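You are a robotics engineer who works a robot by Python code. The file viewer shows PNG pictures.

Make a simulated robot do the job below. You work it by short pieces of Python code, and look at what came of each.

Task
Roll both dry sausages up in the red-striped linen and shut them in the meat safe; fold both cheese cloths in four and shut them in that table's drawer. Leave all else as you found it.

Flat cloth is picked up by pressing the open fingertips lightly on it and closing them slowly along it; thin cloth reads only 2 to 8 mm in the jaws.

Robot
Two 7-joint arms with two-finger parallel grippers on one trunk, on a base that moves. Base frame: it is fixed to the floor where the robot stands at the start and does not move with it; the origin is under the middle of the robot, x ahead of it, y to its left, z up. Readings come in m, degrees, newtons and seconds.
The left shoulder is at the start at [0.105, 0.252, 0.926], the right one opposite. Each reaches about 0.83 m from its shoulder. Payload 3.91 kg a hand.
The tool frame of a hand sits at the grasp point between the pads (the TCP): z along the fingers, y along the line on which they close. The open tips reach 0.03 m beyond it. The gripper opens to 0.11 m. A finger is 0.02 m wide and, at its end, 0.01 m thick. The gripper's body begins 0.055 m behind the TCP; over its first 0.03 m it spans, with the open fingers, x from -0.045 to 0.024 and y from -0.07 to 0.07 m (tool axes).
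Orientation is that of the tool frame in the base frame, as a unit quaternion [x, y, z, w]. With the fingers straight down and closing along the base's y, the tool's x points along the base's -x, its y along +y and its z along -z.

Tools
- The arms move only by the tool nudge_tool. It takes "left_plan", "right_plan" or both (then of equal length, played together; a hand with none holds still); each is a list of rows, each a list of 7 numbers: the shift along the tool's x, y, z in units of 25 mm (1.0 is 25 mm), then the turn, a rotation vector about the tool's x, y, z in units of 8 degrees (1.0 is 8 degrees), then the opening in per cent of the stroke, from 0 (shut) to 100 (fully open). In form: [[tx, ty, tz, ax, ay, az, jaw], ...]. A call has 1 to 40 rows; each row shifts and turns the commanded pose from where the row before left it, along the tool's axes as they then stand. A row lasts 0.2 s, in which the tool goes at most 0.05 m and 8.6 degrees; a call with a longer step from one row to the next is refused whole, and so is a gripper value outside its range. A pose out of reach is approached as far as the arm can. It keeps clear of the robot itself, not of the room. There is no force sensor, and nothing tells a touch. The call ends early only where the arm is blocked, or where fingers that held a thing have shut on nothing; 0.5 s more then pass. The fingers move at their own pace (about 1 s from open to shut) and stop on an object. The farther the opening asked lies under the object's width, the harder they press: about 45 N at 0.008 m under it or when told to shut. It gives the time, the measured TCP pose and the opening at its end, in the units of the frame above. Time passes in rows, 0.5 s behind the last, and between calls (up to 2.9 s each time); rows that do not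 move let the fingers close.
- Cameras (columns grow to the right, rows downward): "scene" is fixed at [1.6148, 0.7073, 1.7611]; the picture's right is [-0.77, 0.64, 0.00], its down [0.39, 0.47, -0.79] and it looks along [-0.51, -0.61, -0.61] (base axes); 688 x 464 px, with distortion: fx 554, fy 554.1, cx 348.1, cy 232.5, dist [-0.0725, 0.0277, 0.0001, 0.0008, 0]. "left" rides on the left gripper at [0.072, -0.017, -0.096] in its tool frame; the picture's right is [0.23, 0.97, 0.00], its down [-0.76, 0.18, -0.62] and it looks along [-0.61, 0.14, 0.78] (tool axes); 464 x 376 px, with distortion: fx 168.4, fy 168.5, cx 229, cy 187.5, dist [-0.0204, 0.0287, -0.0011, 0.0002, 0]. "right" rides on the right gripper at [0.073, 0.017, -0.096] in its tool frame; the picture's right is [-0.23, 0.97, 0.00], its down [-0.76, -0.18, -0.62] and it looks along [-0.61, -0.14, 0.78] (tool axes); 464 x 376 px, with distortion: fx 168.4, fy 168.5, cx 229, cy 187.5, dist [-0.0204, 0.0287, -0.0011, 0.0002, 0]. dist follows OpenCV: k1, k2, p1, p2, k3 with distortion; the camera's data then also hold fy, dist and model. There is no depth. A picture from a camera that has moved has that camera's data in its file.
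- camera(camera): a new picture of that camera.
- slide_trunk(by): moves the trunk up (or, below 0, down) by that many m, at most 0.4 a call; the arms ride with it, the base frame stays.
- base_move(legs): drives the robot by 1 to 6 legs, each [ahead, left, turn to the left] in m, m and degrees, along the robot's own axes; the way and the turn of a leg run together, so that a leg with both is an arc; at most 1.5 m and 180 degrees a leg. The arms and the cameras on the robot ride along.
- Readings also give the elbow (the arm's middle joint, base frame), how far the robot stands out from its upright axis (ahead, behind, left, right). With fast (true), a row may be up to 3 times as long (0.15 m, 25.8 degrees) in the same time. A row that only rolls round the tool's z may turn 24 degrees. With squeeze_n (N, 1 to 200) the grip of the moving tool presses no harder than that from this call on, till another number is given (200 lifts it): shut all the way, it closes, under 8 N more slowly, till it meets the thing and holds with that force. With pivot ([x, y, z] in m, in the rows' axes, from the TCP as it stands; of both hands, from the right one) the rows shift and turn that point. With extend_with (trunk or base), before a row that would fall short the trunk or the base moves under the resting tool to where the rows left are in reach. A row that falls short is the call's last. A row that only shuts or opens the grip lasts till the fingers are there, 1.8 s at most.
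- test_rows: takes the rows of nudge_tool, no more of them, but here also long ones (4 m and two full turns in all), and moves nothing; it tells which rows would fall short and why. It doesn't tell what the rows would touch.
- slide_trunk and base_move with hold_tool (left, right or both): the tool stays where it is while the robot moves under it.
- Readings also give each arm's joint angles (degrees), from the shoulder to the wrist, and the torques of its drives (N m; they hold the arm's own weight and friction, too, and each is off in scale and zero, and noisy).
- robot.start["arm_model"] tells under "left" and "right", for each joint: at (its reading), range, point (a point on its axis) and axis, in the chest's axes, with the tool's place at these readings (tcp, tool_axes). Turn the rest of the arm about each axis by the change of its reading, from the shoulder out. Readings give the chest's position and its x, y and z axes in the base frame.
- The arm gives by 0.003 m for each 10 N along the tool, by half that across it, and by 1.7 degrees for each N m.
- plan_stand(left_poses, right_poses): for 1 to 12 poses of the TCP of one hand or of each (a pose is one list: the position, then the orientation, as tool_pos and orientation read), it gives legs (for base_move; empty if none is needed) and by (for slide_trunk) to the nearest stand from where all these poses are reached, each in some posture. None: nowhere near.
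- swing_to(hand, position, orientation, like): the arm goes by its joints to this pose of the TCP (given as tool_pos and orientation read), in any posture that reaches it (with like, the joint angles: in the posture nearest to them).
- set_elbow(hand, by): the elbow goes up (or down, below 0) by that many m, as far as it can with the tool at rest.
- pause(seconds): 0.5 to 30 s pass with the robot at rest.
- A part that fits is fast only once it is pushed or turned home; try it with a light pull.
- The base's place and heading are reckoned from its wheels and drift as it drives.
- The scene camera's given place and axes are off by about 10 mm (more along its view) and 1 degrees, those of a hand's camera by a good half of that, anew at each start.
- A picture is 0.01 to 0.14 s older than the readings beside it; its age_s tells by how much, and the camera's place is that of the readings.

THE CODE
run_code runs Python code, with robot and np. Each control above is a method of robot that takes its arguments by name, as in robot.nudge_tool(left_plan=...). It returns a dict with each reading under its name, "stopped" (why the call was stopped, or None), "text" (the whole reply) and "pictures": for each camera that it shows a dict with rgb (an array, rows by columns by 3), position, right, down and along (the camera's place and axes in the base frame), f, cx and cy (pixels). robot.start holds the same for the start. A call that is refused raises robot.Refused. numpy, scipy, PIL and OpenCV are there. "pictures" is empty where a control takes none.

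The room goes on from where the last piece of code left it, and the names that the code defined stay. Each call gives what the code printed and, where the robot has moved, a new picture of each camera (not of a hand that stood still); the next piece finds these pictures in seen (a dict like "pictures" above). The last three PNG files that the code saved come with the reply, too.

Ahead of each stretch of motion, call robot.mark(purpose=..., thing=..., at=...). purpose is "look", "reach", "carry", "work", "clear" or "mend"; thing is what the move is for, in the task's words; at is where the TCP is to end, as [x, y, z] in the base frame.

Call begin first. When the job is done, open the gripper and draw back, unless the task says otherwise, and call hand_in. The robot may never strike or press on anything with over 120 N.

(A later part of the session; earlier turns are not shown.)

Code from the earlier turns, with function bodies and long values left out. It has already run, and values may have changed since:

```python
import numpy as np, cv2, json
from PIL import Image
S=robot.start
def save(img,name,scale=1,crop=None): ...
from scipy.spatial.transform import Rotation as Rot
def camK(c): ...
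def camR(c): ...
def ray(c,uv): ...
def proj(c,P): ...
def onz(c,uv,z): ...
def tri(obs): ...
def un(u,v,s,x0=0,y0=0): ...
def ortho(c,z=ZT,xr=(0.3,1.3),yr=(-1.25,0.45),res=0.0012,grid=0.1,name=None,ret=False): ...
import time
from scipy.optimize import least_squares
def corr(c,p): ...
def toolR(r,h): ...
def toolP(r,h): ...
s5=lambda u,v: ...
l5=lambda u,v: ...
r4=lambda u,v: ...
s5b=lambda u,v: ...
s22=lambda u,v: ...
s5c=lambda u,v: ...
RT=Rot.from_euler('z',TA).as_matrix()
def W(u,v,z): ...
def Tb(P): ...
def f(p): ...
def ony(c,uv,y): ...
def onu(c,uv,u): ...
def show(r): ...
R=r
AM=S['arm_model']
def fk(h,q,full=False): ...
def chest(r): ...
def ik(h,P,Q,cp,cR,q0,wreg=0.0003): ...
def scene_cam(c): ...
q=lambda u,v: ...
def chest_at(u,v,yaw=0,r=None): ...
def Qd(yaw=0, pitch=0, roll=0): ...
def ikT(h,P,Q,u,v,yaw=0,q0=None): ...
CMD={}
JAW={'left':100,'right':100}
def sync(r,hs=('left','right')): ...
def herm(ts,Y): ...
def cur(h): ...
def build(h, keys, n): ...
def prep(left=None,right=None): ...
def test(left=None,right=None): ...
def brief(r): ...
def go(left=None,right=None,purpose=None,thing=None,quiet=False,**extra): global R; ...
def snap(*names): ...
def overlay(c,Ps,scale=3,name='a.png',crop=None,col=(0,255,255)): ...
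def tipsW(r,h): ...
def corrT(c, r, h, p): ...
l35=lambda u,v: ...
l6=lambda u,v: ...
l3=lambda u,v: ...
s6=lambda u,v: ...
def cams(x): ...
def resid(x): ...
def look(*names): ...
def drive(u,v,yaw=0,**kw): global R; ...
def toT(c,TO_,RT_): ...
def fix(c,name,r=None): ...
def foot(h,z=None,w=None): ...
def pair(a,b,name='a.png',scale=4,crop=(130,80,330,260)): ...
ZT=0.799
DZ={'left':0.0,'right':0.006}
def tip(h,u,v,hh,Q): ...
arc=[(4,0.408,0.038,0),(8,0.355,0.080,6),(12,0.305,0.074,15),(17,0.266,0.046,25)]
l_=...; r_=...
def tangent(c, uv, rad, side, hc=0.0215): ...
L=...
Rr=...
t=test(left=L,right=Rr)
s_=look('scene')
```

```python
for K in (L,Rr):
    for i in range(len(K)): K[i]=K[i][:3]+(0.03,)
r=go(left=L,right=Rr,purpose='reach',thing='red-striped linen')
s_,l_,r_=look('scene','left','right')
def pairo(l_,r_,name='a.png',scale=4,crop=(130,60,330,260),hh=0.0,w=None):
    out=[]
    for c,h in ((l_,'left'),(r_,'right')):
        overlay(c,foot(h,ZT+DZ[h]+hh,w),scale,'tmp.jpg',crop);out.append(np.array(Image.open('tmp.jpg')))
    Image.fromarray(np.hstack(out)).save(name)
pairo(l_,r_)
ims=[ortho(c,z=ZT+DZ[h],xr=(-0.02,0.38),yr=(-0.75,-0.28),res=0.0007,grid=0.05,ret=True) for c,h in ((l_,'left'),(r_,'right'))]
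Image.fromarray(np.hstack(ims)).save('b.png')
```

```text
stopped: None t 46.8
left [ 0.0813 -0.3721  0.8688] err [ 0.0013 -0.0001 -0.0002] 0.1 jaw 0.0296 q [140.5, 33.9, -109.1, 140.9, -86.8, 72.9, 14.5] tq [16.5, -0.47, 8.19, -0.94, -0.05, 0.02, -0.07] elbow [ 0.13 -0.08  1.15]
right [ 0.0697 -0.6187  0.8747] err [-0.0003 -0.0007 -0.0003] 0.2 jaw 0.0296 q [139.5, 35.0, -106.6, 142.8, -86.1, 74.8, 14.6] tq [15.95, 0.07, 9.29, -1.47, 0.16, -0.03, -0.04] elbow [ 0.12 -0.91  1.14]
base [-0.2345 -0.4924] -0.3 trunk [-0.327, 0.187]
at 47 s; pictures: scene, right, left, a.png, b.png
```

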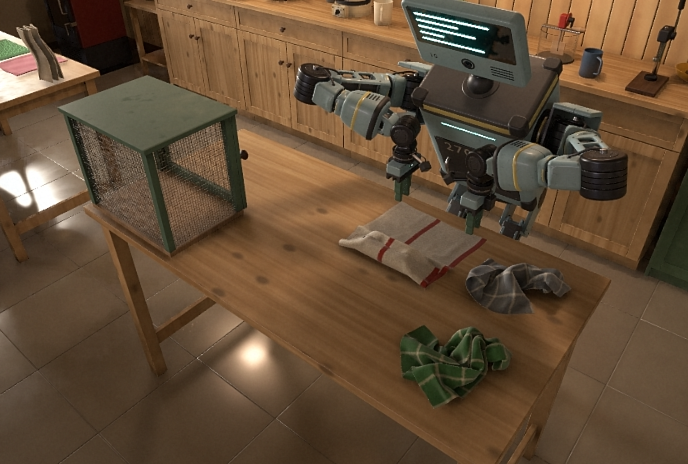

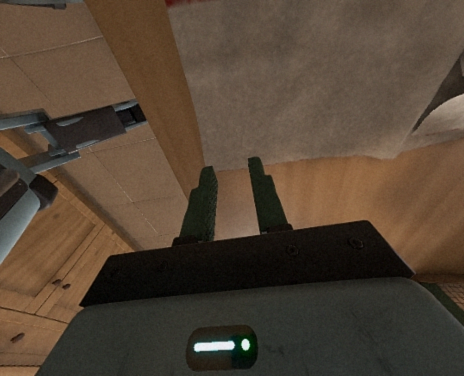

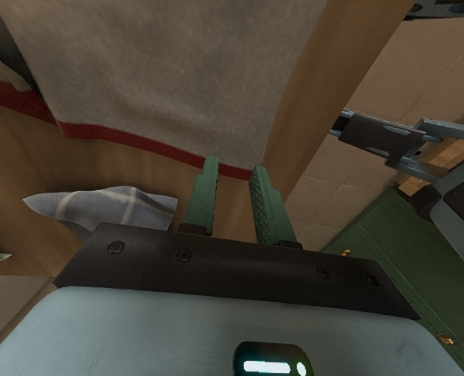

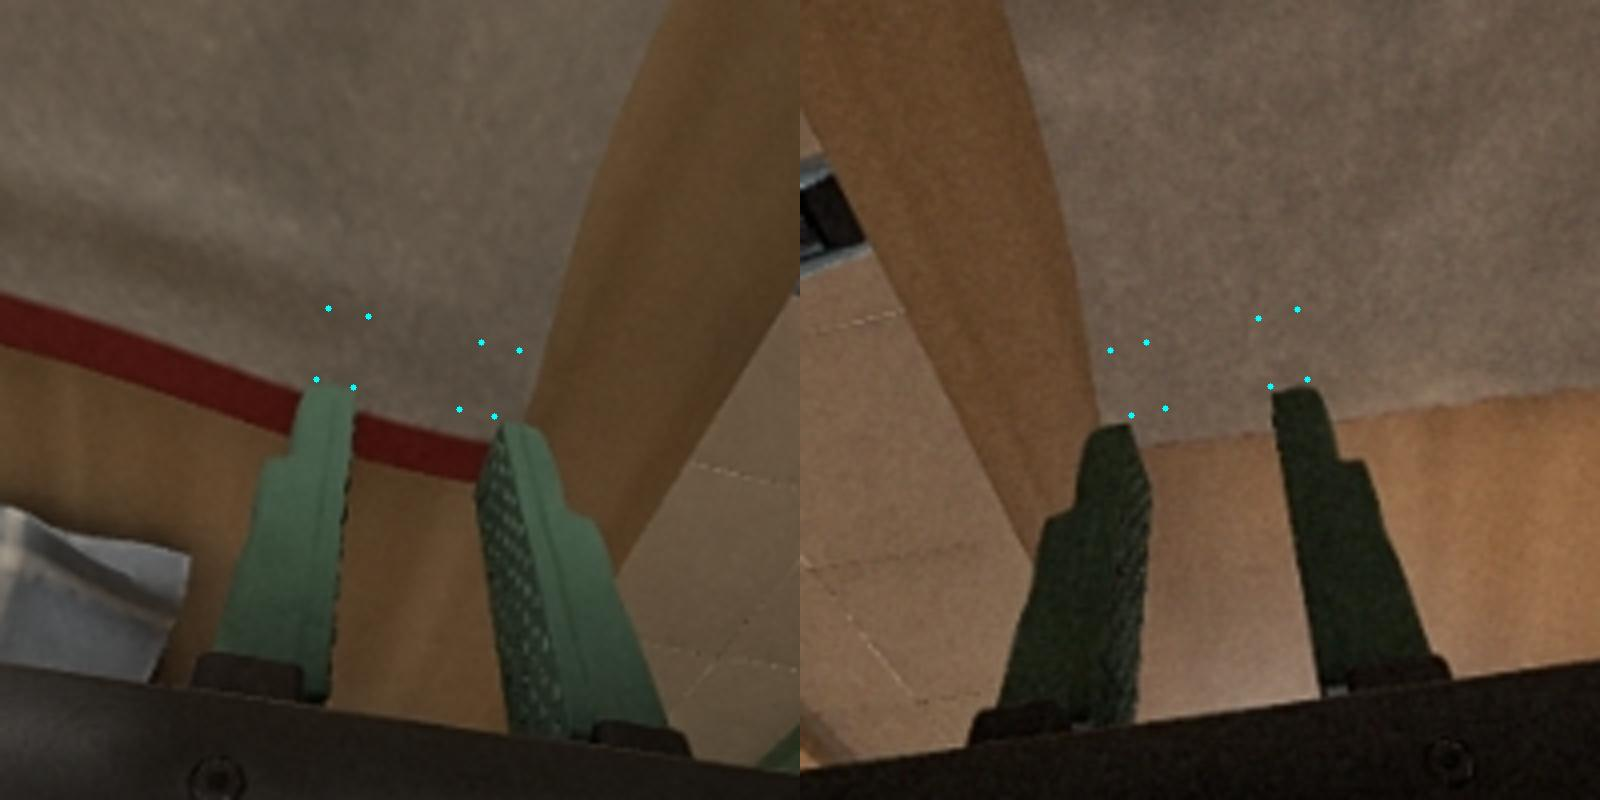

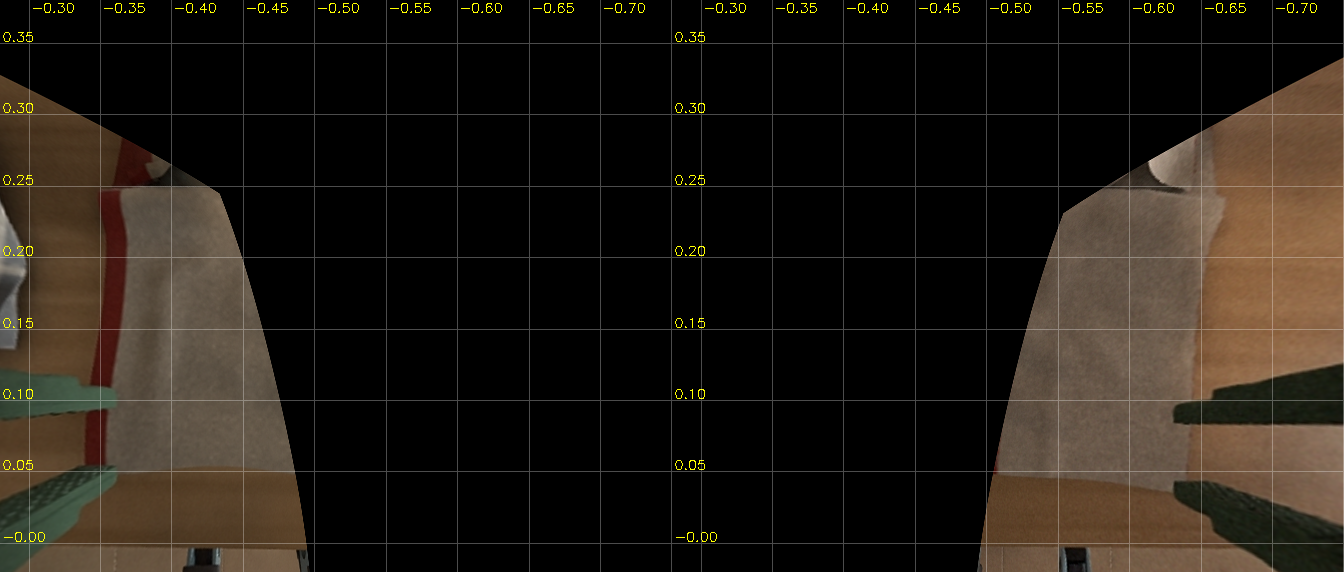

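```python
def press(targets,purpose='reach',thing='cloth',rows=5,depth=0.003):
    # targets: {hand:(u,v,Q)}; go down to the table, then set the press to `depth`
    kw={h:[(rows-2,tip(h,u,v,0.010,Q),Q,None),(rows,tip(h,u,v,-depth,Q),Q,None)] for h,(u,v,Q) in targets.items()}
    r=go(**kw,purpose=purpose,thing=thing,quiet=True)
    e={h:Tb(toolP(r,h))[2]-cur(h)[0][2] for h in targets};print('press',e,{h:(Tb(toolP(r,h)),r[h+'_joint angles']) for h in targets});return e
def pinch(e,thing='cloth',depth=0.0035,n=6,squeeze=40):
    kw={h:[(1,cur(h)[0]+np.array([0,0,e[h]-depth]),None,None),(n+1,None,None,0.0)] for h in e}
    r=go(**kw,purpose='work',thing=thing,quiet=True,squeeze_n=squeeze);print('jaws',{h:r[h+'_gripper_width'] for h in e},{h:Tb(toolP(r,h)) for h in e});return r
e=press({'left':(0.068,-0.368,Qd(90)),'right':(0.058,-0.619,Qd(-90))},thing='red-striped linen')
if min(e.values())>0.0012:
    r=pinch(e,'red-striped linen')
s_,l_,r_=look('scene','left','right');pair(l_,r_)
```

```text
press {'left': np.float64(0.013199999999999878), 'right': np.float64(0.02389999999999992)} {'left': (array([ 0.0694, -0.3687,  0.8392]), [138.1, 33.0, -113.3, 142.9, -93.4, 70.7, 18.4]), 'right': (array([ 0.0628, -0.6189,  0.8559]), [137.4, 34.3, -108.6, 144.0, -90.2, 74.0, 17.1])}
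jaws {'left': 0.0, 'right': 0.0} {'left': array([ 0.0693, -0.369 ,  0.8491]), 'right': array([ 0.0629, -0.6191,  0.8755])}
at 51 s; pictures: scene, right, left, a.png
```

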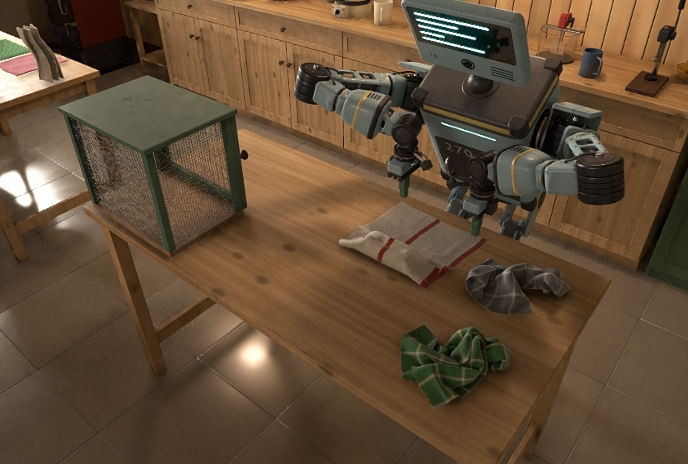

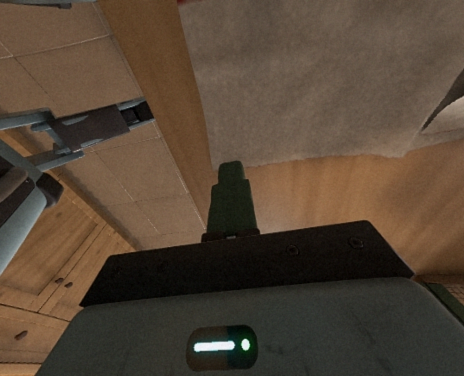

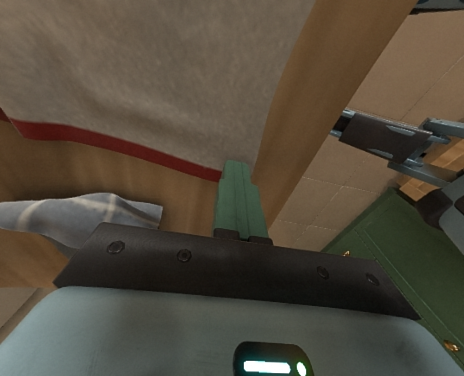

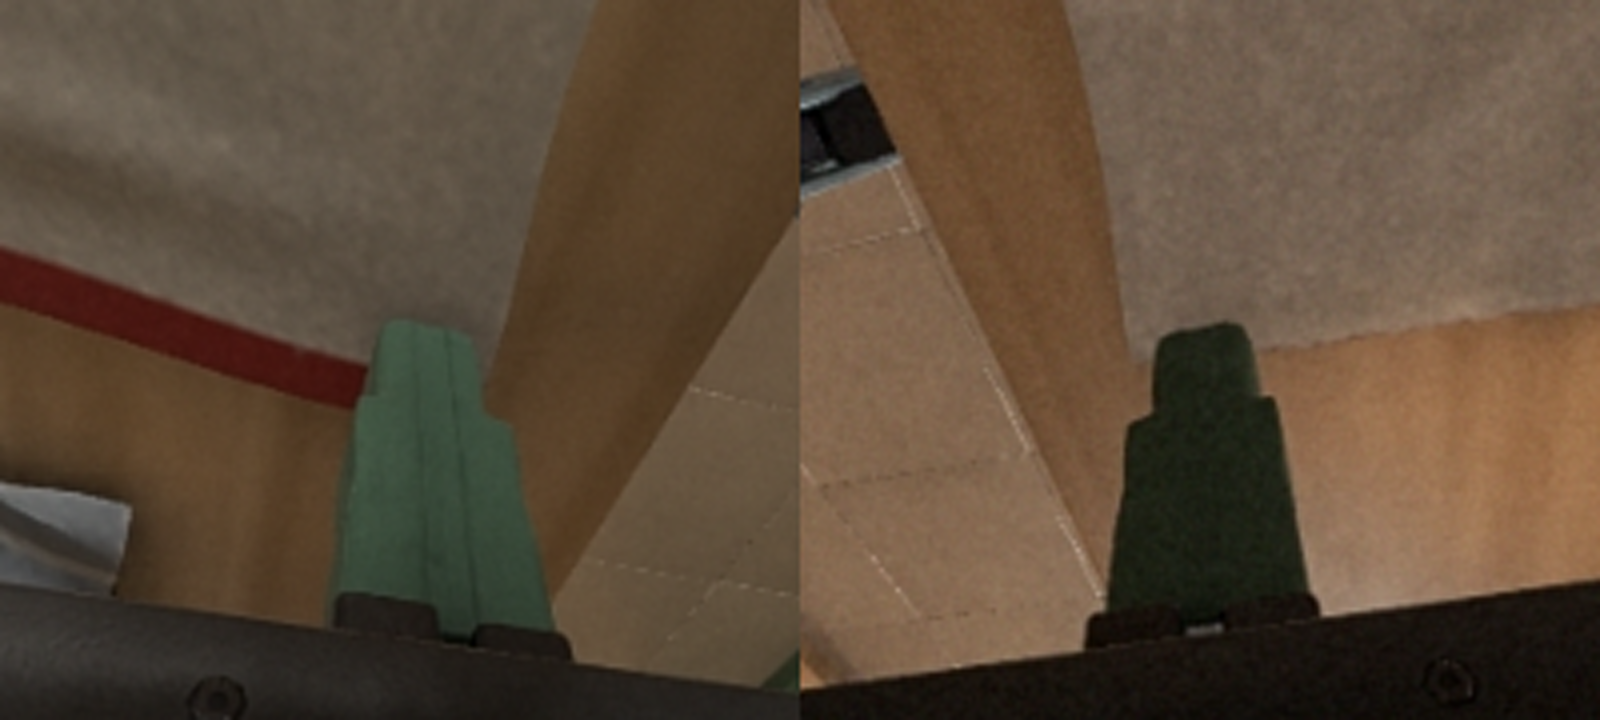

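```python
sync(R)
class Short(Exception): pass
def go(left=None,right=None,purpose=None,thing=None,quiet=False,check=True,**extra):
    global R
    kw,ps=prep(left,right)
    if check:
        t=robot.test_rows(**kw)
        if 'every row is in reach' not in t['text']: raise Short(t['text'][:900])
    if purpose:
        h='left' if left else 'right';robot.mark(purpose=purpose,thing=thing,at=[float(a) for a in W(*ps[h][-1][0])])
    r=robot.nudge_tool(**kw,**extra);R=r
    for h in ps:
        Pn,Qn,j=ps[h][-1];CMD[h]=(W(*Pn),RT@Qn);JAW[h]=j
    odd=[k for k in r if k not in S and k!='pictures']
    if not quiet or r['stopped'] or odd: brief(r)
    if r['stopped'] or odd:
        print('ODD',odd,r['text'][:500],'...',r['text'][-400:])
        if r['stopped']: sync(r,list(ps));raise Short('stopped')
    return r
robot.mark(purpose='mend',thing='red-striped linen',at=[float(a) for a in W(0.068,-0.368,0.83)])
r=drive(-0.285,-0.4924,-0.3,hold_tool='both')
```

```text
stopped: None t 52.7
left [ 0.0692 -0.3689  0.8484] err [0. 0. 0.] 0.0 jaw 0.0 q [138.1, 34.9, -111.7, 134.2, -89.1, 72.1, 7.3] tq [18.08, -0.58, 8.44, -0.54, -0.1, 0.06, -0.07] elbow [ 0.08 -0.07  1.13]
right [ 0.0626 -0.6191  0.8755] err [0. 0. 0.] 0.0 jaw 0.0 q [139.9, 35.8, -107.7, 135.0, -84.3, 75.0, 5.6] tq [17.32, -0.5, 9.65, -1.57, 0.16, -0.08, -0.05] elbow [ 0.06 -0.92  1.14]
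base [-0.2874 -0.4899] -0.5 trunk [-0.327, 0.187]
at 53 s; pictures: scene
```

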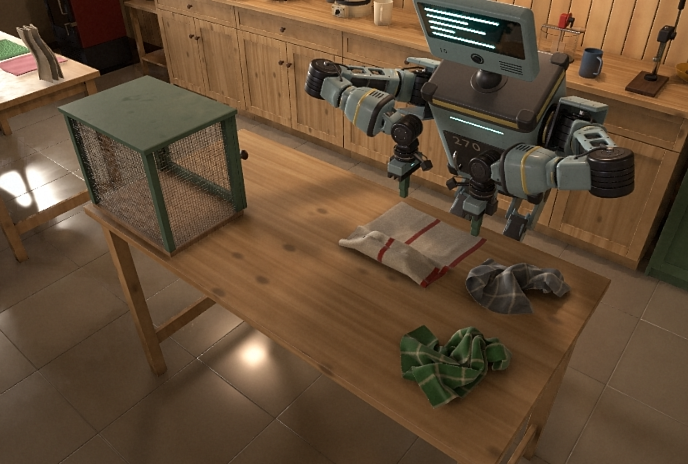

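```python
def press(targets,purpose='reach',thing='cloth',rows=5,depth=0.003,w=None):
    kw={h:[(rows-2,tip(h,u,v,0.010,Q),Q,w),(rows,tip(h,u,v,-depth,Q),Q,None)] for h,(u,v,Q) in targets.items()}
    r=go(**kw,purpose=purpose,thing=thing,quiet=True)
    e={h:round(float(Tb(toolP(r,h))[2]-cur(h)[0][2]),4) for h in targets};print('press',e,{h:(Tb(toolP(r,h)),r[h+'_joint torques']) for h in targets});return e
e=press({'left':(0.068,-0.368,Qd(90)),'right':(0.058,-0.619,Qd(-90))},thing='red-striped linen',w=0.03)
l_,r_=look('left','right');pair(l_,r_)
```

```text
stopped: None t 54.6
left [ 0.0673 -0.3681  0.8297] err [-0.0007 -0.0001  0.0037] 0.2 jaw 0.03 q [135.6, 34.4, -113.3, 133.9, -92.6, 71.3, 8.2] tq [15.26, -0.89, 5.89, -0.67, -0.52, -0.56, -0.09] elbow [ 0.08 -0.08  1.12]
right [ 0.0576 -0.619   0.8334] err [-0.0004  0.      0.0014] 0.4 jaw 0.0296 q [134.6, 34.7, -111.4, 135.6, -93.2, 72.9, 9.1] tq [16.5, -0.53, 8.46, -0.04, -0.12, -0.02, 0.01] elbow [ 0.07 -0.91  1.12]
base [-0.2875 -0.4899] -0.5 trunk [-0.327, 0.187]
ODD ["left joints allow a turn about the tool's z of", "right joints allow a turn about the tool's z of"] clock: 54.6
left_tool_pos: [0.5431, -0.0244, 0.8297]
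left_orientation: [0.775, -0.632, -0.001, -0.001]
left_gripper_width: 0.03
left_joint angles: [135.6, 34.4, -113.3, 133.9, -92.6, 71.3, 8.2]
left_joint torques: [15.26, -0.89, 5.89, -0.67, -0.52, -0.56, -0.09]
left_elbow: [0.4969, 0.2629, 1.12]
right_tool_pos: [0.5836, -0.2722, 0.8334]
right_orientation: [0.633, 0.774, 0.001, 0.003]
right_gripper_width: 0.0296
right_joint angles: [134.6, 34.7, -111.4, 135.6, -93.2, 72.9, 9.1]
right_joint torqu ... 71, 1.116]
left joints allow a turn about the tool's z of: [180.0, -160.0]
right joints allow a turn about the tool's z of: [160.0, -180.0]
trunk travel left (down, up): [-0.327, 0.187]
robot x, y, heading: [0.2197, -0.2145, 11.0]
stands out: [0.43, 0.31, 0.49, 0.49]
chest position: [0.28, -0.2041, 1.0746]
chest axes: [[0.8314, 0.1619, -0.5315], [-0.1912, 0.9816, -0.0001], [0.5217, 0.1017, 0.847]]
press {'left': 0.0037, 'right': 0.0014} {'left': (array([ 0.0673, -0.3681,  0.8297]), [15.26, -0.89, 5.89, -0.67, -0.52, -0.56, -0.09]), 'right': (array([ 0.0576, -0.619 ,  0.8334]), [16.5, -0.53, 8.46, -0.04, -0.12, -0.02, 0.01])}
at 55 s; pictures: scene, right, left, a.png
```

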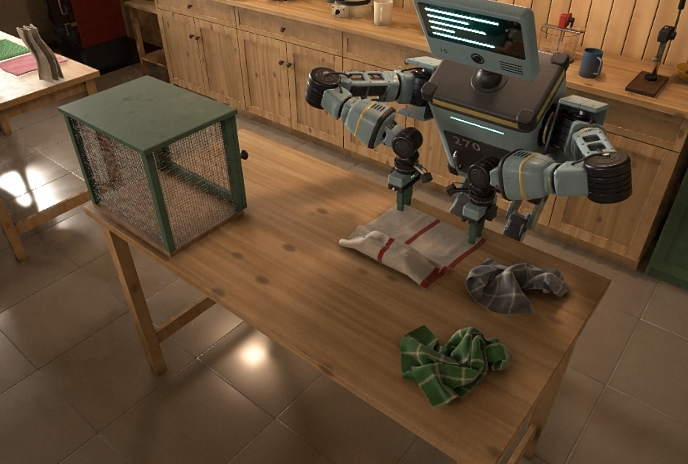

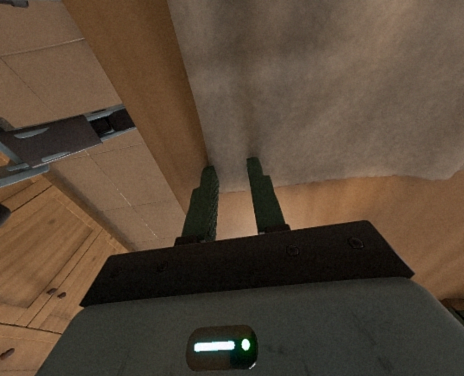

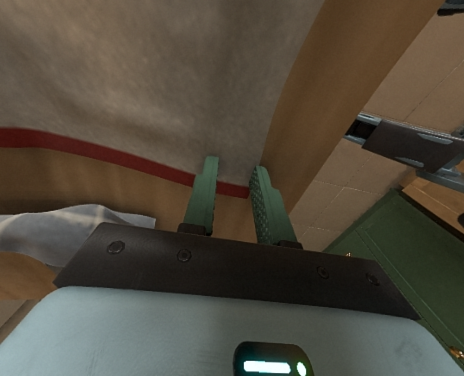

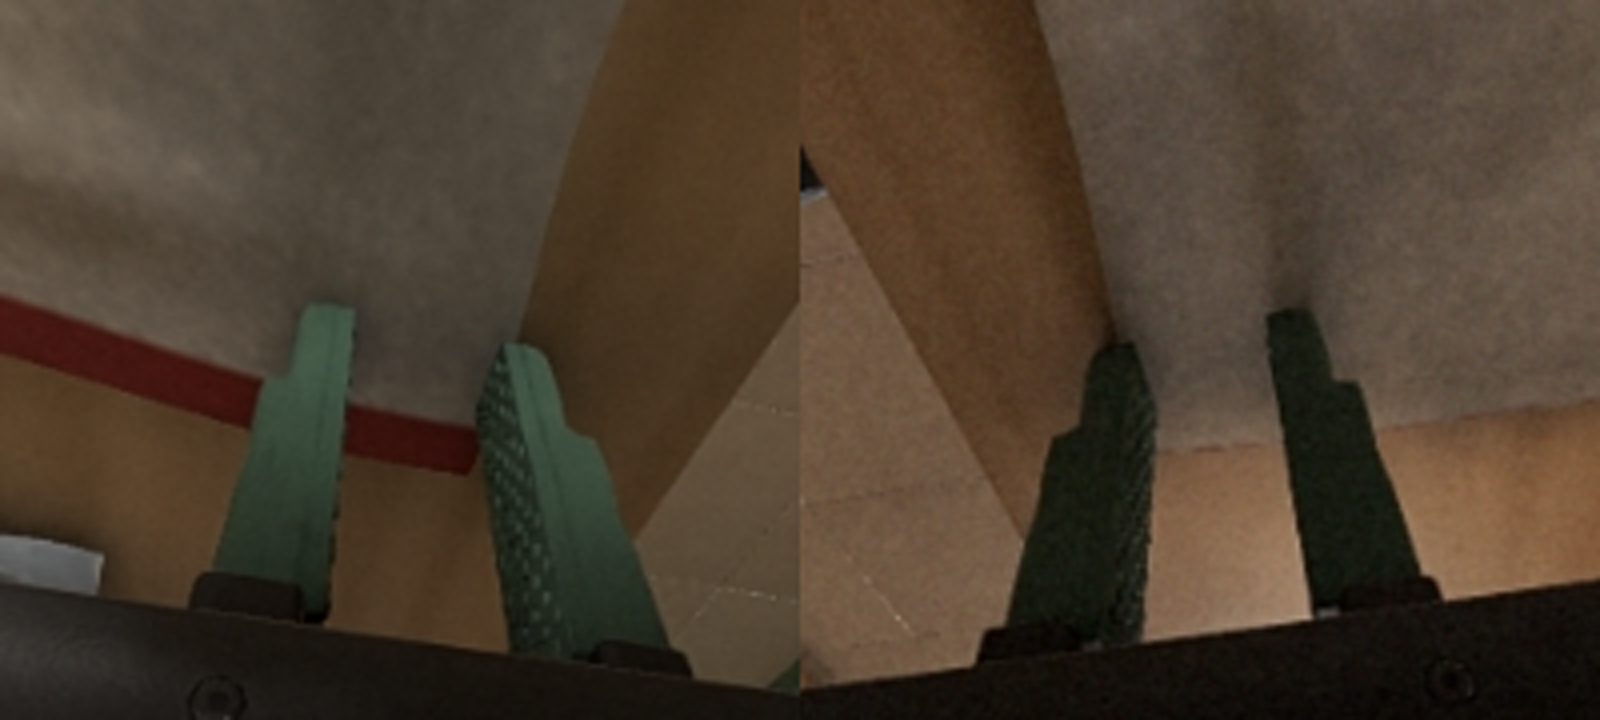

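```python
S=dict(S)
for k in ["left joints allow a turn about the tool's z of", "right joints allow a turn about the tool's z of"]: S[k]=None
r=pinch(e,'red-striped linen',n=5)
s_,l_,r_=look('scene','left','right');pair(l_,r_)
```

```text
jaws {'left': 0.0016, 'right': 0.0018} {'left': array([ 0.067 , -0.3681,  0.8297]), 'right': array([ 0.0574, -0.6185,  0.8334])}
at 56 s; pictures: scene, right, left, a.png
```

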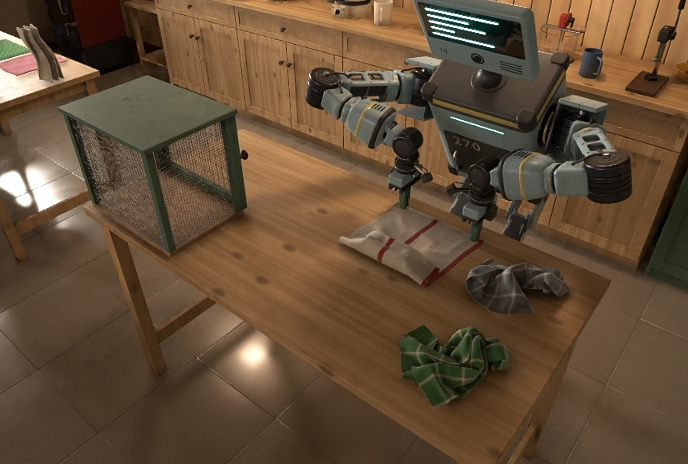

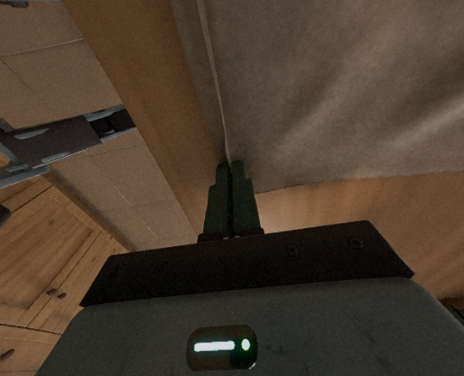

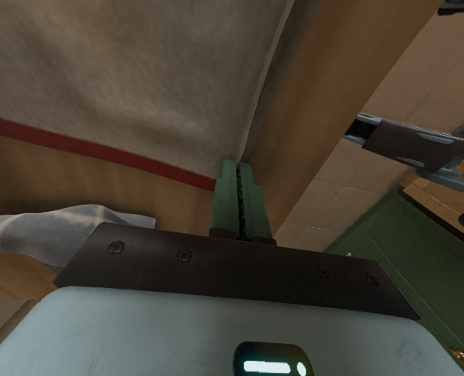

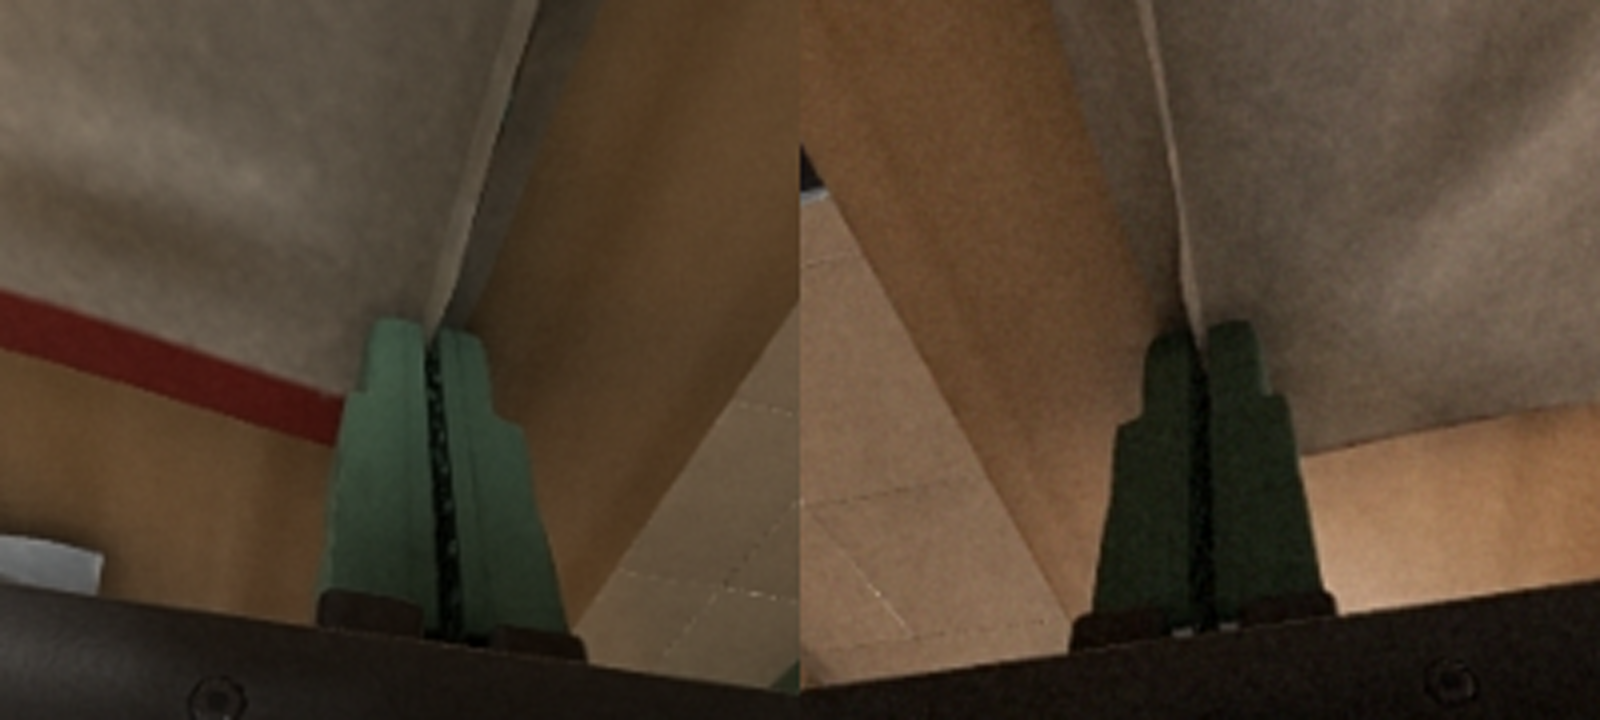

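```python
arc=[(4,0.080,0.05,0),(9,0.135,0.122,0.25),(14,0.225,0.160,0.5),(19,0.32,0.130,0.8),(23,0.370,0.062,1),(27,0.360,0.012,1)]
L=[(n,tip('left',u+0.004*(1-s),-0.368-0.014*s,hh,Qd(90)),Qd(90),None) for n,u,hh,s in arc]
Rr=[(n,tip('right',u-0.004*(1-s),-0.619-0.014*s,hh,Qd(-90)),Qd(-90),None) for n,u,hh,s in arc]
r=go(left=L,right=Rr,purpose='work',thing='red-striped linen')
s_,l_,r_=look('scene','left','right');save(s_['rgb'],'a.png',5,(290,150,530,340))
```

```text
stopped: None t 62.0
left [ 0.3594 -0.3824  0.8413] err [-0.0006 -0.0004  0.0003] 0.1 jaw 0.0016 q [126.8, 13.9, -106.8, 59.9, -78.0, 78.9, -45.5] tq [27.21, 0.71, 8.44, -1.62, -0.1, 0.06, -0.12] elbow [ 0.12 -0.19  1.08]
right [ 0.3597 -0.6333  0.8471] err [-0.0003 -0.0003  0.0001] 0.2 jaw 0.0018 q [126.8, 16.7, -105.3, 60.9, -79.3, 80.2, -47.7] tq [27.22, 0.9, 10.14, -2.48, 0.02, -0.02, -0.03] elbow [ 0.11 -0.82  1.08]
base [-0.2875 -0.4899] -0.5 trunk [-0.327, 0.187]
at 62 s; pictures: scene, right, left, a.png
```

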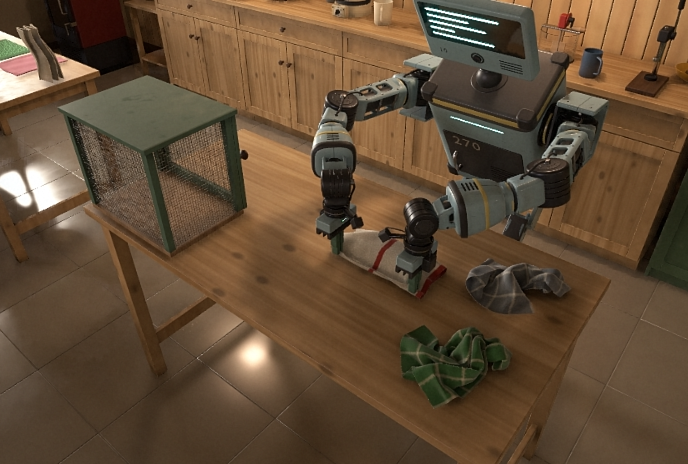

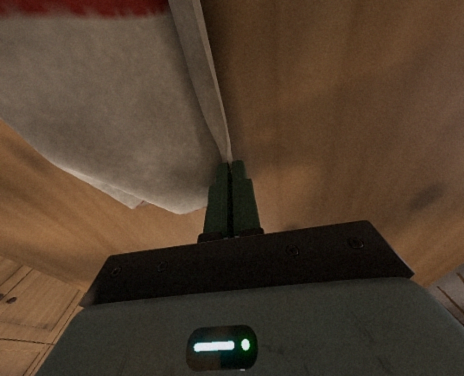

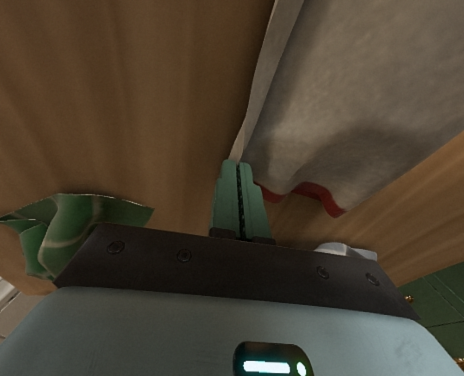

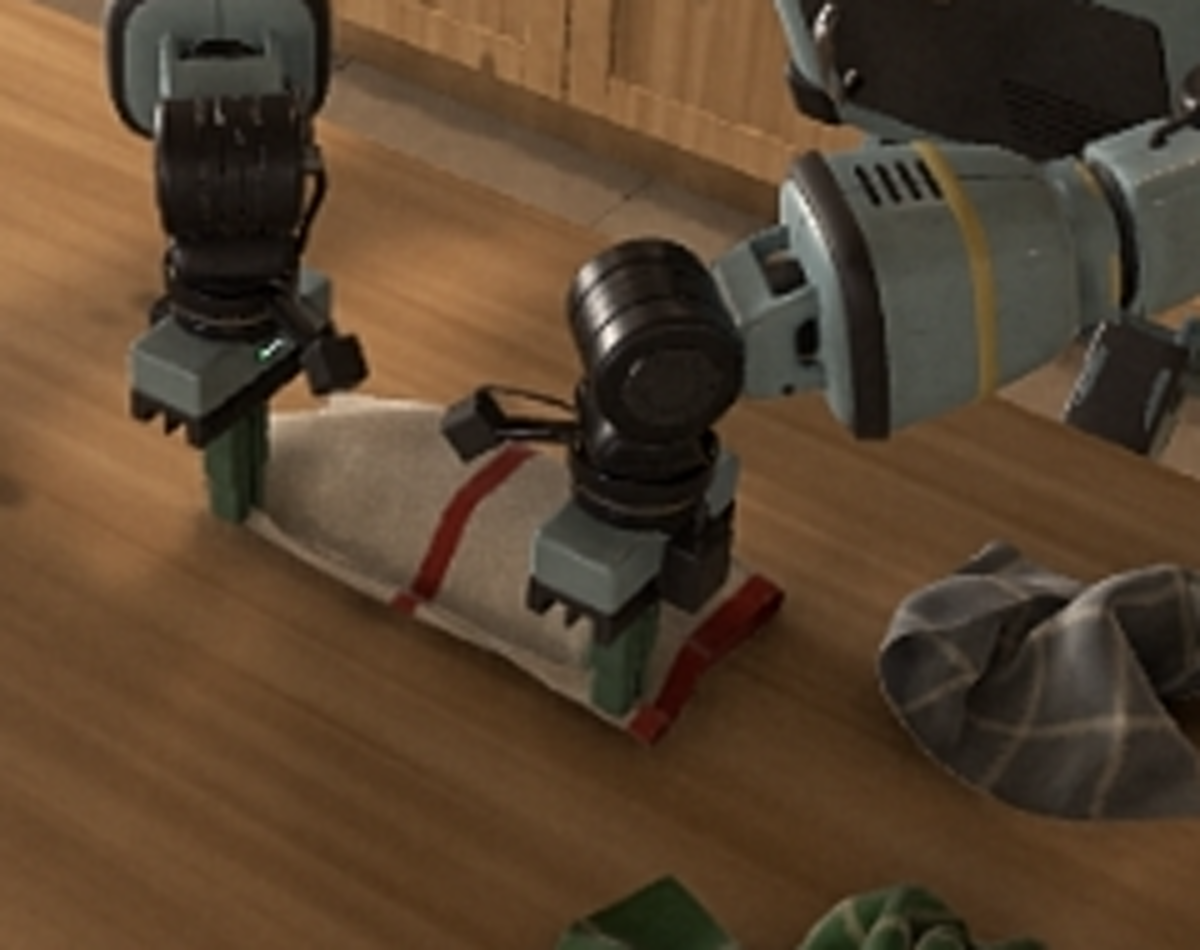

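```python
r=go(left=[(1,None,None,0.025)],right=[(1,None,None,0.025)],purpose='clear',thing='red-striped linen',quiet=True)
L=[(4,tip('left',0.365,-0.378,0.075,Qd(90)),None,0.03),(14,(0.16,-0.25,1.02),Qd(45),0.04)]
Rr=[(4,tip('right',0.365,-0.637,0.075,Qd(-90)),None,0.03),(14,(0.25,-0.72,0.98),Qd(-90,45),0.06)]
r=go(left=L,right=Rr,purpose='clear',thing='red-striped linen')
s_,l_,r_=look('scene','left','right');save(s_['rgb'],'a.png',6,(300,190,500,330))
```

```text
stopped: None t 66.2
left [ 0.1593 -0.2501  1.02  ] err [-0.0007 -0.0001 -0.    ] 0.3 jaw 0.0406 q [150.0, 53.3, -97.5, 115.4, -68.8, 96.2, -72.0] tq [17.34, -2.14, 9.59, -2.06, -0.01, 0.1, -0.11] elbow [-0.01  0.01  1.16]
right [ 0.2495 -0.72    0.9809] err [-0.0005  0.      0.0009] 0.3 jaw 0.0596 q [148.0, 54.2, -109.4, 128.9, -121.9, 71.0, -8.3] tq [17.85, -2.19, 11.37, -2.95, -0.82, -0.08, -0.03] elbow [-0.01 -1.    1.15]
base [-0.2875 -0.4899] -0.5 trunk [-0.327, 0.187]
at 66 s; pictures: scene, right, left, a.png
```

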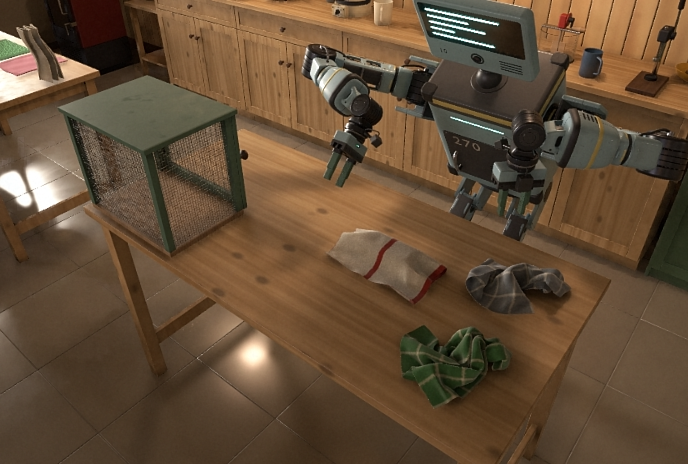

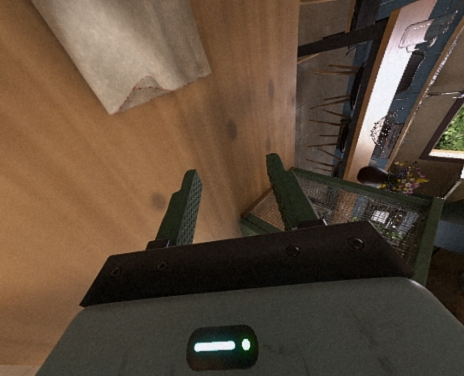

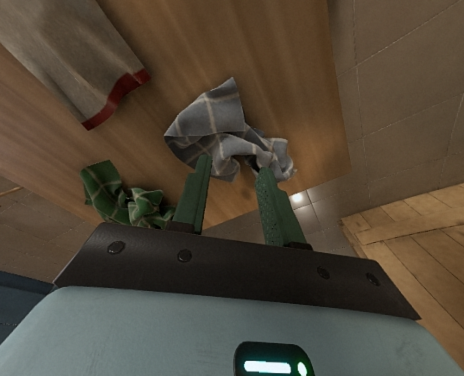

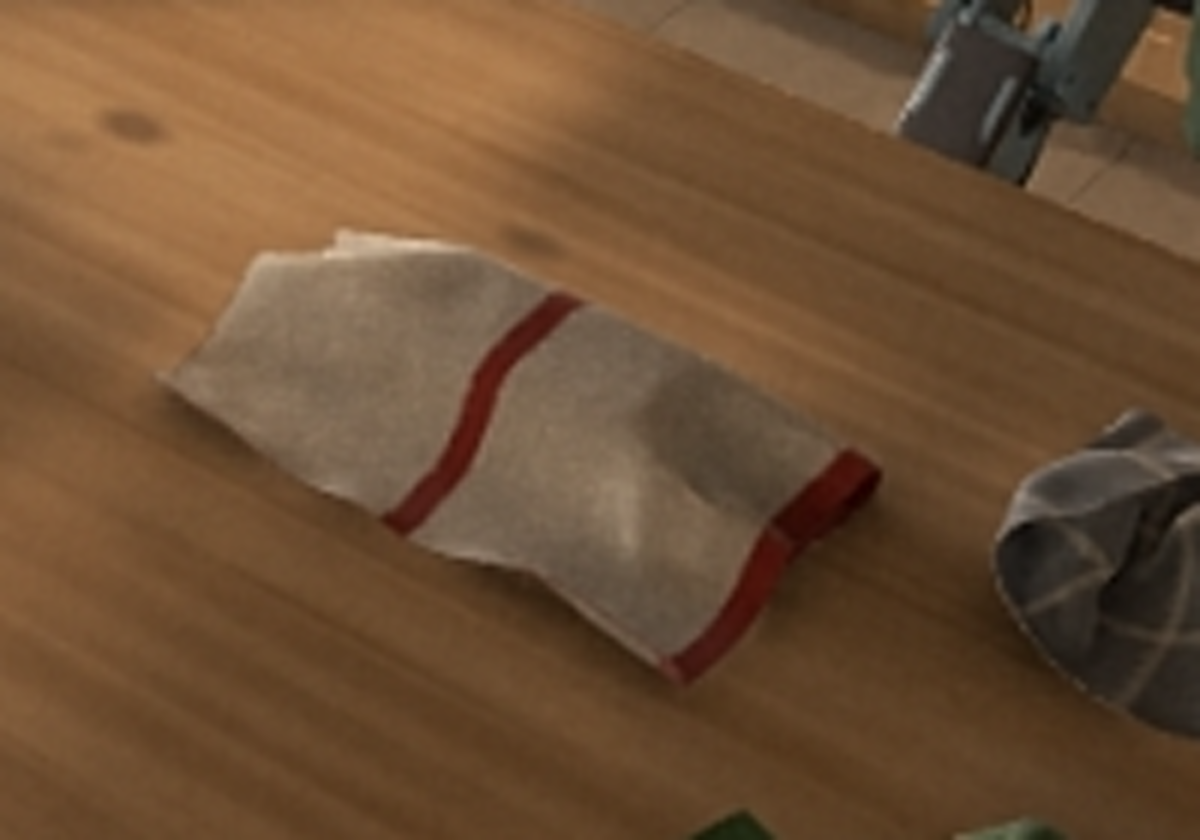

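```python
def chest_at(u,v,yaw=0,dz=0,r=None):
    r=r or R
    cp,cR=chest(r);bx,by,bh=r['robot x, y, heading'];Rb=Rot.from_euler('z',bh,degrees=True).as_matrix()
    cpl=Rb.T@(cp-np.array([bx,by,0]));cRl=Rb.T@cR
    cpl=cpl+np.array([-0.21*dz,0,0.95*dz]);cRl=Rot.from_euler('y',-53*dz,degrees=True).as_matrix()@cRl
    Rn=Rot.from_euler('z',yaw,degrees=True).as_matrix()
    return np.array([u,v,0])+Rn@cpl,Rn@cRl
def ikseq(h,poses,u,v,yaw=0,dz=0,q0=None,verbose=True):
    cp,cR=chest_at(u,v,yaw,dz);q=np.array(R[h+'_joint angles']) if q0 is None else q0
    for P,Q in poses:
        q,e,ea=ik(h,P,Q,cp,cR,q,wreg=0.002);pts=cp+fk(h,q,True)[2]@cR.T
        if verbose: print(np.round(P,2),q.round(0),'err',round(e,3),round(ea,1),'elbow',pts[3].round(2),'wrist',pts[5].round(2))
    return q
def Rz(a): return Rot.from_euler('z',a,degrees=True).as_matrix()
HINGE=np.array([0.372,-1.367,0]);KN=np.array([0.342,-0.99,0.97])
def knob(th): return HINGE+Rz(th)@(KN-HINGE)
def Qh(yaw,pitch=90): return Rz(yaw)@Qd(-90,pitch)
for bu,bv in [(-0.25,-0.66)]:
    print(bu,bv)
    ps=[]
    for th,yw in [(0,-10),(15,-5),(30,0),(45,0),(60,0),(75,0),(90,0)]:
        Q=Qh(yw);ps.append((knob(th)-Q[:,2]*0.012,Q))
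    q=ikseq('right',ps,bu,bv)
    ikseq('right',[((0.285,-0.51,0.84),Qd(-90))],bu,bv)
ikseq('right',[((0.30,-1.17,0.87),Qd(-90)),((0.47,-1.17,0.86),Qd(-90)),((0.47,-1.17,0.86),Qd(-90,15))],-0.2,-0.95)
```

```text
-0.25 -0.66
[ 0.33 -0.99  0.97] [ 162.   42. -147.  128. -164.   82.   36.] err 0.022 14.9 elbow [ 0.04 -1.13  1.21] wrist [ 0.16 -0.91  1.02]
[ 0.23 -1.01  0.97] [ 170.  104. -141.  144. -164.   43.  -22.] err 0.031 15.6 elbow [-0.2  -1.24  1.  ] wrist [ 0.04 -1.05  1.03]
[ 0.15 -1.06  0.97] [ 167.  139. -141.  144. -164.   16.  -51.] err 0.026 6.2 elbow [-0.33 -1.15  0.88] wrist [-0.03 -1.09  0.95]
[ 0.07 -1.12  0.97] [ 138.  147. -119.  144. -159.   -3.  -45.] err 0.011 3.0 elbow [-0.42 -1.12  0.98] wrist [-0.12 -1.14  0.96]
[ 0.02 -1.2   0.97] [ 109.  147. -110.  134. -127.  -29.  -67.] err 0.0 0.0 elbow [-0.43 -1.12  1.11] wrist [-0.17 -1.2   0.97]
[-0.01 -1.3   0.97] [ 101.  142. -108.  114. -133.  -45.  -53.] err 0.0 0.0 elbow [-0.4  -1.14  1.14] wrist [-0.2  -1.3   0.97]
[-0.02 -1.4   0.97] [  99.  131. -107.   90. -136.  -57.  -42.] err 0.0 0.0 elbow [-0.36 -1.18  1.13] wrist [-0.21 -1.4   0.97]
[ 0.28 -0.51  0.84] [120. -19. -93.  48. -90.  86. -24.] err 0.0 0.0 elbow [ 0.13 -0.78  1.05] wrist [ 0.29 -0.51  1.03]
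[ 0.3  -1.17  0.87] [ 135.   46. -107.  109.  -84.   80.  -29.] err 0.0 0.0 elbow [ 0.13 -1.42  1.11] wrist [ 0.3  -1.17  1.06]
[ 0.47 -1.17  0.86] [ 127.   23. -104.   56.  -80.   83.  -58.] err 0.0 0.0 elbow [ 0.2  -1.31  1.08] wrist [ 0.47 -1.17  1.05]
[ 0.47 -1.17  0.86] [ 129.   32. -105.   75.  -92.   70.  -45.] err 0.0 0.0 elbow [ 0.18 -1.35  1.09] wrist [ 0.42 -1.17  1.04]
at 66 s; pictures: none, as the robot has not moved
```

```python
def margin(h,q):
    lo,hi=np.array(AM[h]['range']).T;return min((q-lo).min(),(hi-q).min())
def ikbest(h,P,Q,cp,cR,q0,mar=6):
    m=AM[h];lo,hi=np.array(m['range']).T;lo=lo+mar;hi=hi-mar;q0=np.clip(q0,lo+.5,hi-.5)
    Pc=cR.T@(np.array(P)-cp);Qc=cR.T@Q
    def f(q):
        p,o=fk(h,q);return np.r_[(p-Pc)*100,Rot.from_matrix(Qc.T@o).as_rotvec()*20,(q-q0)*0.001]
    s=least_squares(f,q0,bounds=(lo,hi),x_scale=30,max_nfev=30)
    return s.x,np.linalg.norm(s.fun[:6])
t0=time.time()
for bu,bv,by in [(-0.29,-0.49,0),(-0.33,-0.58,0),(-0.38,-0.66,0),(-0.45,-0.8,0),(-0.30,-0.62,-25)]:
  cp,cR=chest_at(bu,bv,by)
  for yaws in [(-30,-25,-20,-15,-15),(-15,-10,-5,0,0)]:
    q=np.array(R['right_joint angles']);out=[]
    for th,yw in zip((0,22,45,68,90),yaws):
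        Q=Qh(yw);q,e=ikbest('right',knob(th)-Q[:,2]*0.012,Q,cp,cR,q);out.append(round(e,1))
    print(bu,bv,by,yaws[0],out,q.round(0))
print(time.time()-t0)
```

```text
-0.29 -0.49 0 -30 [np.float64(6.6), np.float64(5.7), np.float64(0.0), np.float64(0.0), np.float64(0.0)] [ 129.  111. -113.   48. -158.  -50.  -19.]
-0.29 -0.49 0 -15 [np.float64(0.0), np.float64(0.0), np.float64(0.0), np.float64(0.0), np.float64(2.6)] [  31.   66.   88.   35.  -90.   85. -166.]
-0.33 -0.58 0 -30 [np.float64(4.3), np.float64(7.7), np.float64(2.3), np.float64(0.0), np.float64(0.0)] [ 128.  123. -107.   82. -156.  -28.  -28.]
-0.33 -0.58 0 -15 [np.float64(7.0), np.float64(5.9), np.float64(0.0), np.float64(0.0), np.float64(0.0)] [ 121.  115. -108.   65. -158.  -54.  -21.]
-0.38 -0.66 0 -30 [np.float64(1.7), np.float64(5.2), np.float64(6.4), np.float64(0.0), np.float64(0.0)] [ 138.  127. -110.  101. -156.  -10.  -35.]
-0.38 -0.66 0 -15 [np.float64(5.1), np.float64(4.4), np.float64(0.4), np.float64(0.0), np.float64(0.0)] [  10.   44.   69.   88.  -69.   55. -148.]
-0.45 -0.8 0 -30 [np.float64(0.0), np.float64(0.3), np.float64(4.9), np.float64(5.5), np.float64(0.7)] [ 164.  130. -126.  124. -158.   19.  -46.]
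-0.45 -0.8 0 -15 [np.float64(1.4), np.float64(4.0), np.float64(8.1), np.float64(1.5), np.float64(0.0)] [ 144.  122. -118.  116. -156.   -5.  -39.]
-0.3 -0.62 -25 -30 [np.float64(0.8), np.float64(4.3), np.float64(0.0), np.float64(0.0), np.float64(0.0)] [  56.   27.   41.   91. -108.   63. -138.]
-0.3 -0.62 -25 -15 [np.float64(4.5), np.float64(7.8), np.float64(0.0), np.float64(0.0), np.float64(0.0)] [  49.   48.   25.   77.  -71.   57. -151.]
1.384911298751831
at 66 s; pictures: none, as the robot has not moved
```

```python
def Qk(th,phi,al,flip=False):
    # door axes: n (into the door)=+u, free edge=+v ; tool comes from azimuth phi (0 top, 90 free side), al = angle off the knob's axis
    ph,a=np.radians([phi,al]);side=np.array([0,np.sin(ph),np.cos(ph)])
    z=np.array([1,0,0])*np.cos(a)-side*np.sin(a);y=np.array([0,-np.cos(ph),np.sin(ph)])*(-1 if flip else 1);x=np.cross(y,z)
    return Rz(th)@np.c_[x,y,z]
def door_dist(P,th):
    q=(np.atleast_2d(P)-HINGE)@Rz(th);c=np.c_[np.clip(q[:,0],0,0.014),np.clip(q[:,1],0,0.395),np.clip(q[:,2],0.815,1.125)];return np.linalg.norm(q-c,axis=1)
def safe_dist(P):
    q=np.atleast_2d(P);c=np.c_[np.clip(q[:,0],0.372,0.665),np.clip(q[:,1],-1.378,-0.965),np.clip(q[:,2],0.8,1.137)];return np.linalg.norm(q-c,axis=1)
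def arm_spheres(h,q,cp,cR):
    P,Q,pts=fk(h,q,True);pts=cp+pts@cR.T;P=cp+cR@P;Q=cR@Q;el,wr=pts[3],pts[5]
    sp=[(el+(wr-el)*s,rr) for s,rr in((0,.06),(.3,.055),(.55,.07),(.72,.07),(1,.05))]+[(P-Q[:,2]*0.13,.04),(P+Q@[.08,0,-.105],.028),(P+Q@[-.01,.045,-.08],.035),(P+Q@[-.01,-.045,-.08],.035)]
    return np.array([s[0] for s in sp]),np.array([s[1] for s in sp])
res=[]
for bu,bv in [(-0.29,-0.49),(-0.27,-0.58),(-0.25,-0.66),(-0.32,-0.66)]:
  cp,cR=chest_at(bu,bv,0)
  for phi in (0,30,45,60):
   for flip in (False,True):
    for a0,a1 in [(45,45),(45,75),(65,65),(30,75)]:
      q=np.array([140,45,-105,110,-95,75,-30 if not flip else -130.]);out=[];cl_=[]
      for th in (0,22,45,68,88):
        Q=Qk(th,phi,a0+(a1-a0)*th/88,flip);q,e=ikbest('right',knob(th)-Q[:,2]*0.014,Q,cp,cR,q,mar=4);out.append(round(float(e),1))
        c,rr=arm_spheres('right',q,cp,cR);cl_.append(round(float(min((door_dist(c,th)-rr).min(),(safe_dist(c)-rr).min())),3))
      res.append((max(out),bu,bv,phi,flip,a0,a1,out,cl_))
res.sort(key=lambda t:t[0])
for t in res[:25]: print(t)
```

```text
(0.0, -0.27, -0.58, 0, False, 45, 75, [0.0, 0.0, 0.0, 0.0, 0.0], [0.03, 0.011, -0.009, -0.028, -0.033])
(0.0, -0.27, -0.58, 0, False, 30, 75, [0.0, 0.0, 0.0, 0.0, 0.0], [0.065, 0.039, 0.01, -0.02, -0.033])
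(0.0, -0.27, -0.58, 30, False, 45, 75, [0.0, 0.0, 0.0, 0.0, 0.0], [0.045, 0.038, 0.029, 0.024, 0.022])
(0.0, -0.27, -0.58, 30, False, 30, 75, [0.0, 0.0, 0.0, 0.0, 0.0], [0.073, 0.056, 0.038, 0.026, 0.022])
(0.0, -0.27, -0.58, 45, False, 65, 65, [0.0, 0.0, 0.0, 0.0, 0.0], [0.044, 0.044, 0.044, 0.044, 0.044])
(0.0, -0.25, -0.66, 0, False, 45, 75, [0.0, 0.0, 0.0, 0.0, 0.0], [0.03, 0.011, -0.009, -0.028, -0.026])
(0.0, -0.25, -0.66, 0, False, 65, 65, [0.0, 0.0, 0.0, 0.0, 0.0], [-0.02, -0.02, -0.02, -0.02, -0.02])
(0.0, -0.25, -0.66, 0, False, 30, 75, [0.0, 0.0, 0.0, 0.0, 0.0], [0.065, 0.039, 0.01, -0.02, -0.026])
(0.0, -0.32, -0.66, 0, False, 45, 75, [0.0, 0.0, 0.0, 0.0, 0.0], [0.03, 0.011, -0.009, -0.028, -0.026])
(0.0, -0.32, -0.66, 0, False, 65, 65, [0.0, 0.0, 0.0, 0.0, 0.0], [-0.02, -0.02, -0.02, -0.02, -0.02])
(0.0, -0.32, -0.66, 0, False, 30, 75, [0.0, 0.0, 0.0, 0.0, 0.0], [0.065, 0.039, 0.01, -0.02, -0.026])
(0.0, -0.32, -0.66, 30, False, 45, 75, [0.0, 0.0, 0.0, 0.0, 0.0], [0.045, 0.038, 0.029, 0.024, 0.022])
(0.0, -0.32, -0.66, 30, False, 65, 65, [0.0, 0.0, 0.0, 0.0, 0.0], [0.018, 0.025, 0.025, 0.025, 0.025])
(0.0, -0.32, -0.66, 30, False, 30, 75, [0.0, 0.0, 0.0, 0.0, 0.0], [0.073, 0.056, 0.038, 0.026, 0.022])
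(0.0, -0.32, -0.66, 45, False, 45, 45, [0.0, 0.0, 0.0, 0.0, 0.0], [0.066, 0.069, 0.069, 0.069, 0.069])
(0.1, -0.27, -0.58, 30, False, 65, 65, [0.0, 0.0, 0.0, 0.0, 0.1], [0.018, 0.025, 0.025, 0.025, 0.025])
(0.1, -0.32, -0.66, 30, False, 45, 45, [0.0, 0.0, 0.0, 0.0, 0.1], [0.045, 0.05, 0.05, 0.05, 0.05])
(0.2, -0.32, -0.66, 30, True, 45, 45, [0.0, 0.0, 0.0, 0.0, 0.2], [0.054, 0.054, 0.054, 0.054, 0.042])
(0.3, -0.27, -0.58, 45, False, 45, 75, [0.0, 0.3, 0.0, 0.0, 0.0], [0.066, 0.059, 0.05, 0.04, 0.03])
(0.4, -0.27, -0.58, 45, False, 30, 75, [0.0, 0.4, 0.0, 0.0, 0.0], [0.081, 0.07, 0.06, 0.045, 0.03])
(0.8, -0.32, -0.66, 45, False, 30, 75, [0.0, 0.0, 0.8, 0.0, 0.0], [0.081, 0.072, 0.058, 0.044, 0.03])
(1.2, -0.32, -0.66, 60, False, 45, 45, [0.0, 0.6, 1.2, 0.0, 0.0], [0.069, 0.063, 0.072, 0.069, 0.069])
(1.5, -0.27, -0.58, 60, False, 65, 65, [0.0, 0.9, 1.5, 0.0, 0.0], [0.047, 0.041, 0.052, 0.049, 0.049])
(1.6, -0.32, -0.66, 30, True, 65, 65, [0.0, 0.0, 1.3, 0.9, 1.6], [0.026, 0.026, 0.025, 0.03, 0.031])
(1.6, -0.32, -0.66, 45, False, 45, 75, [0.0, 0.0, 1.6, 0.0, 0.0], [0.066, 0.06, 0.043, 0.04, 0.03])
at 66 s; pictures: none, as the robot has not moved
```

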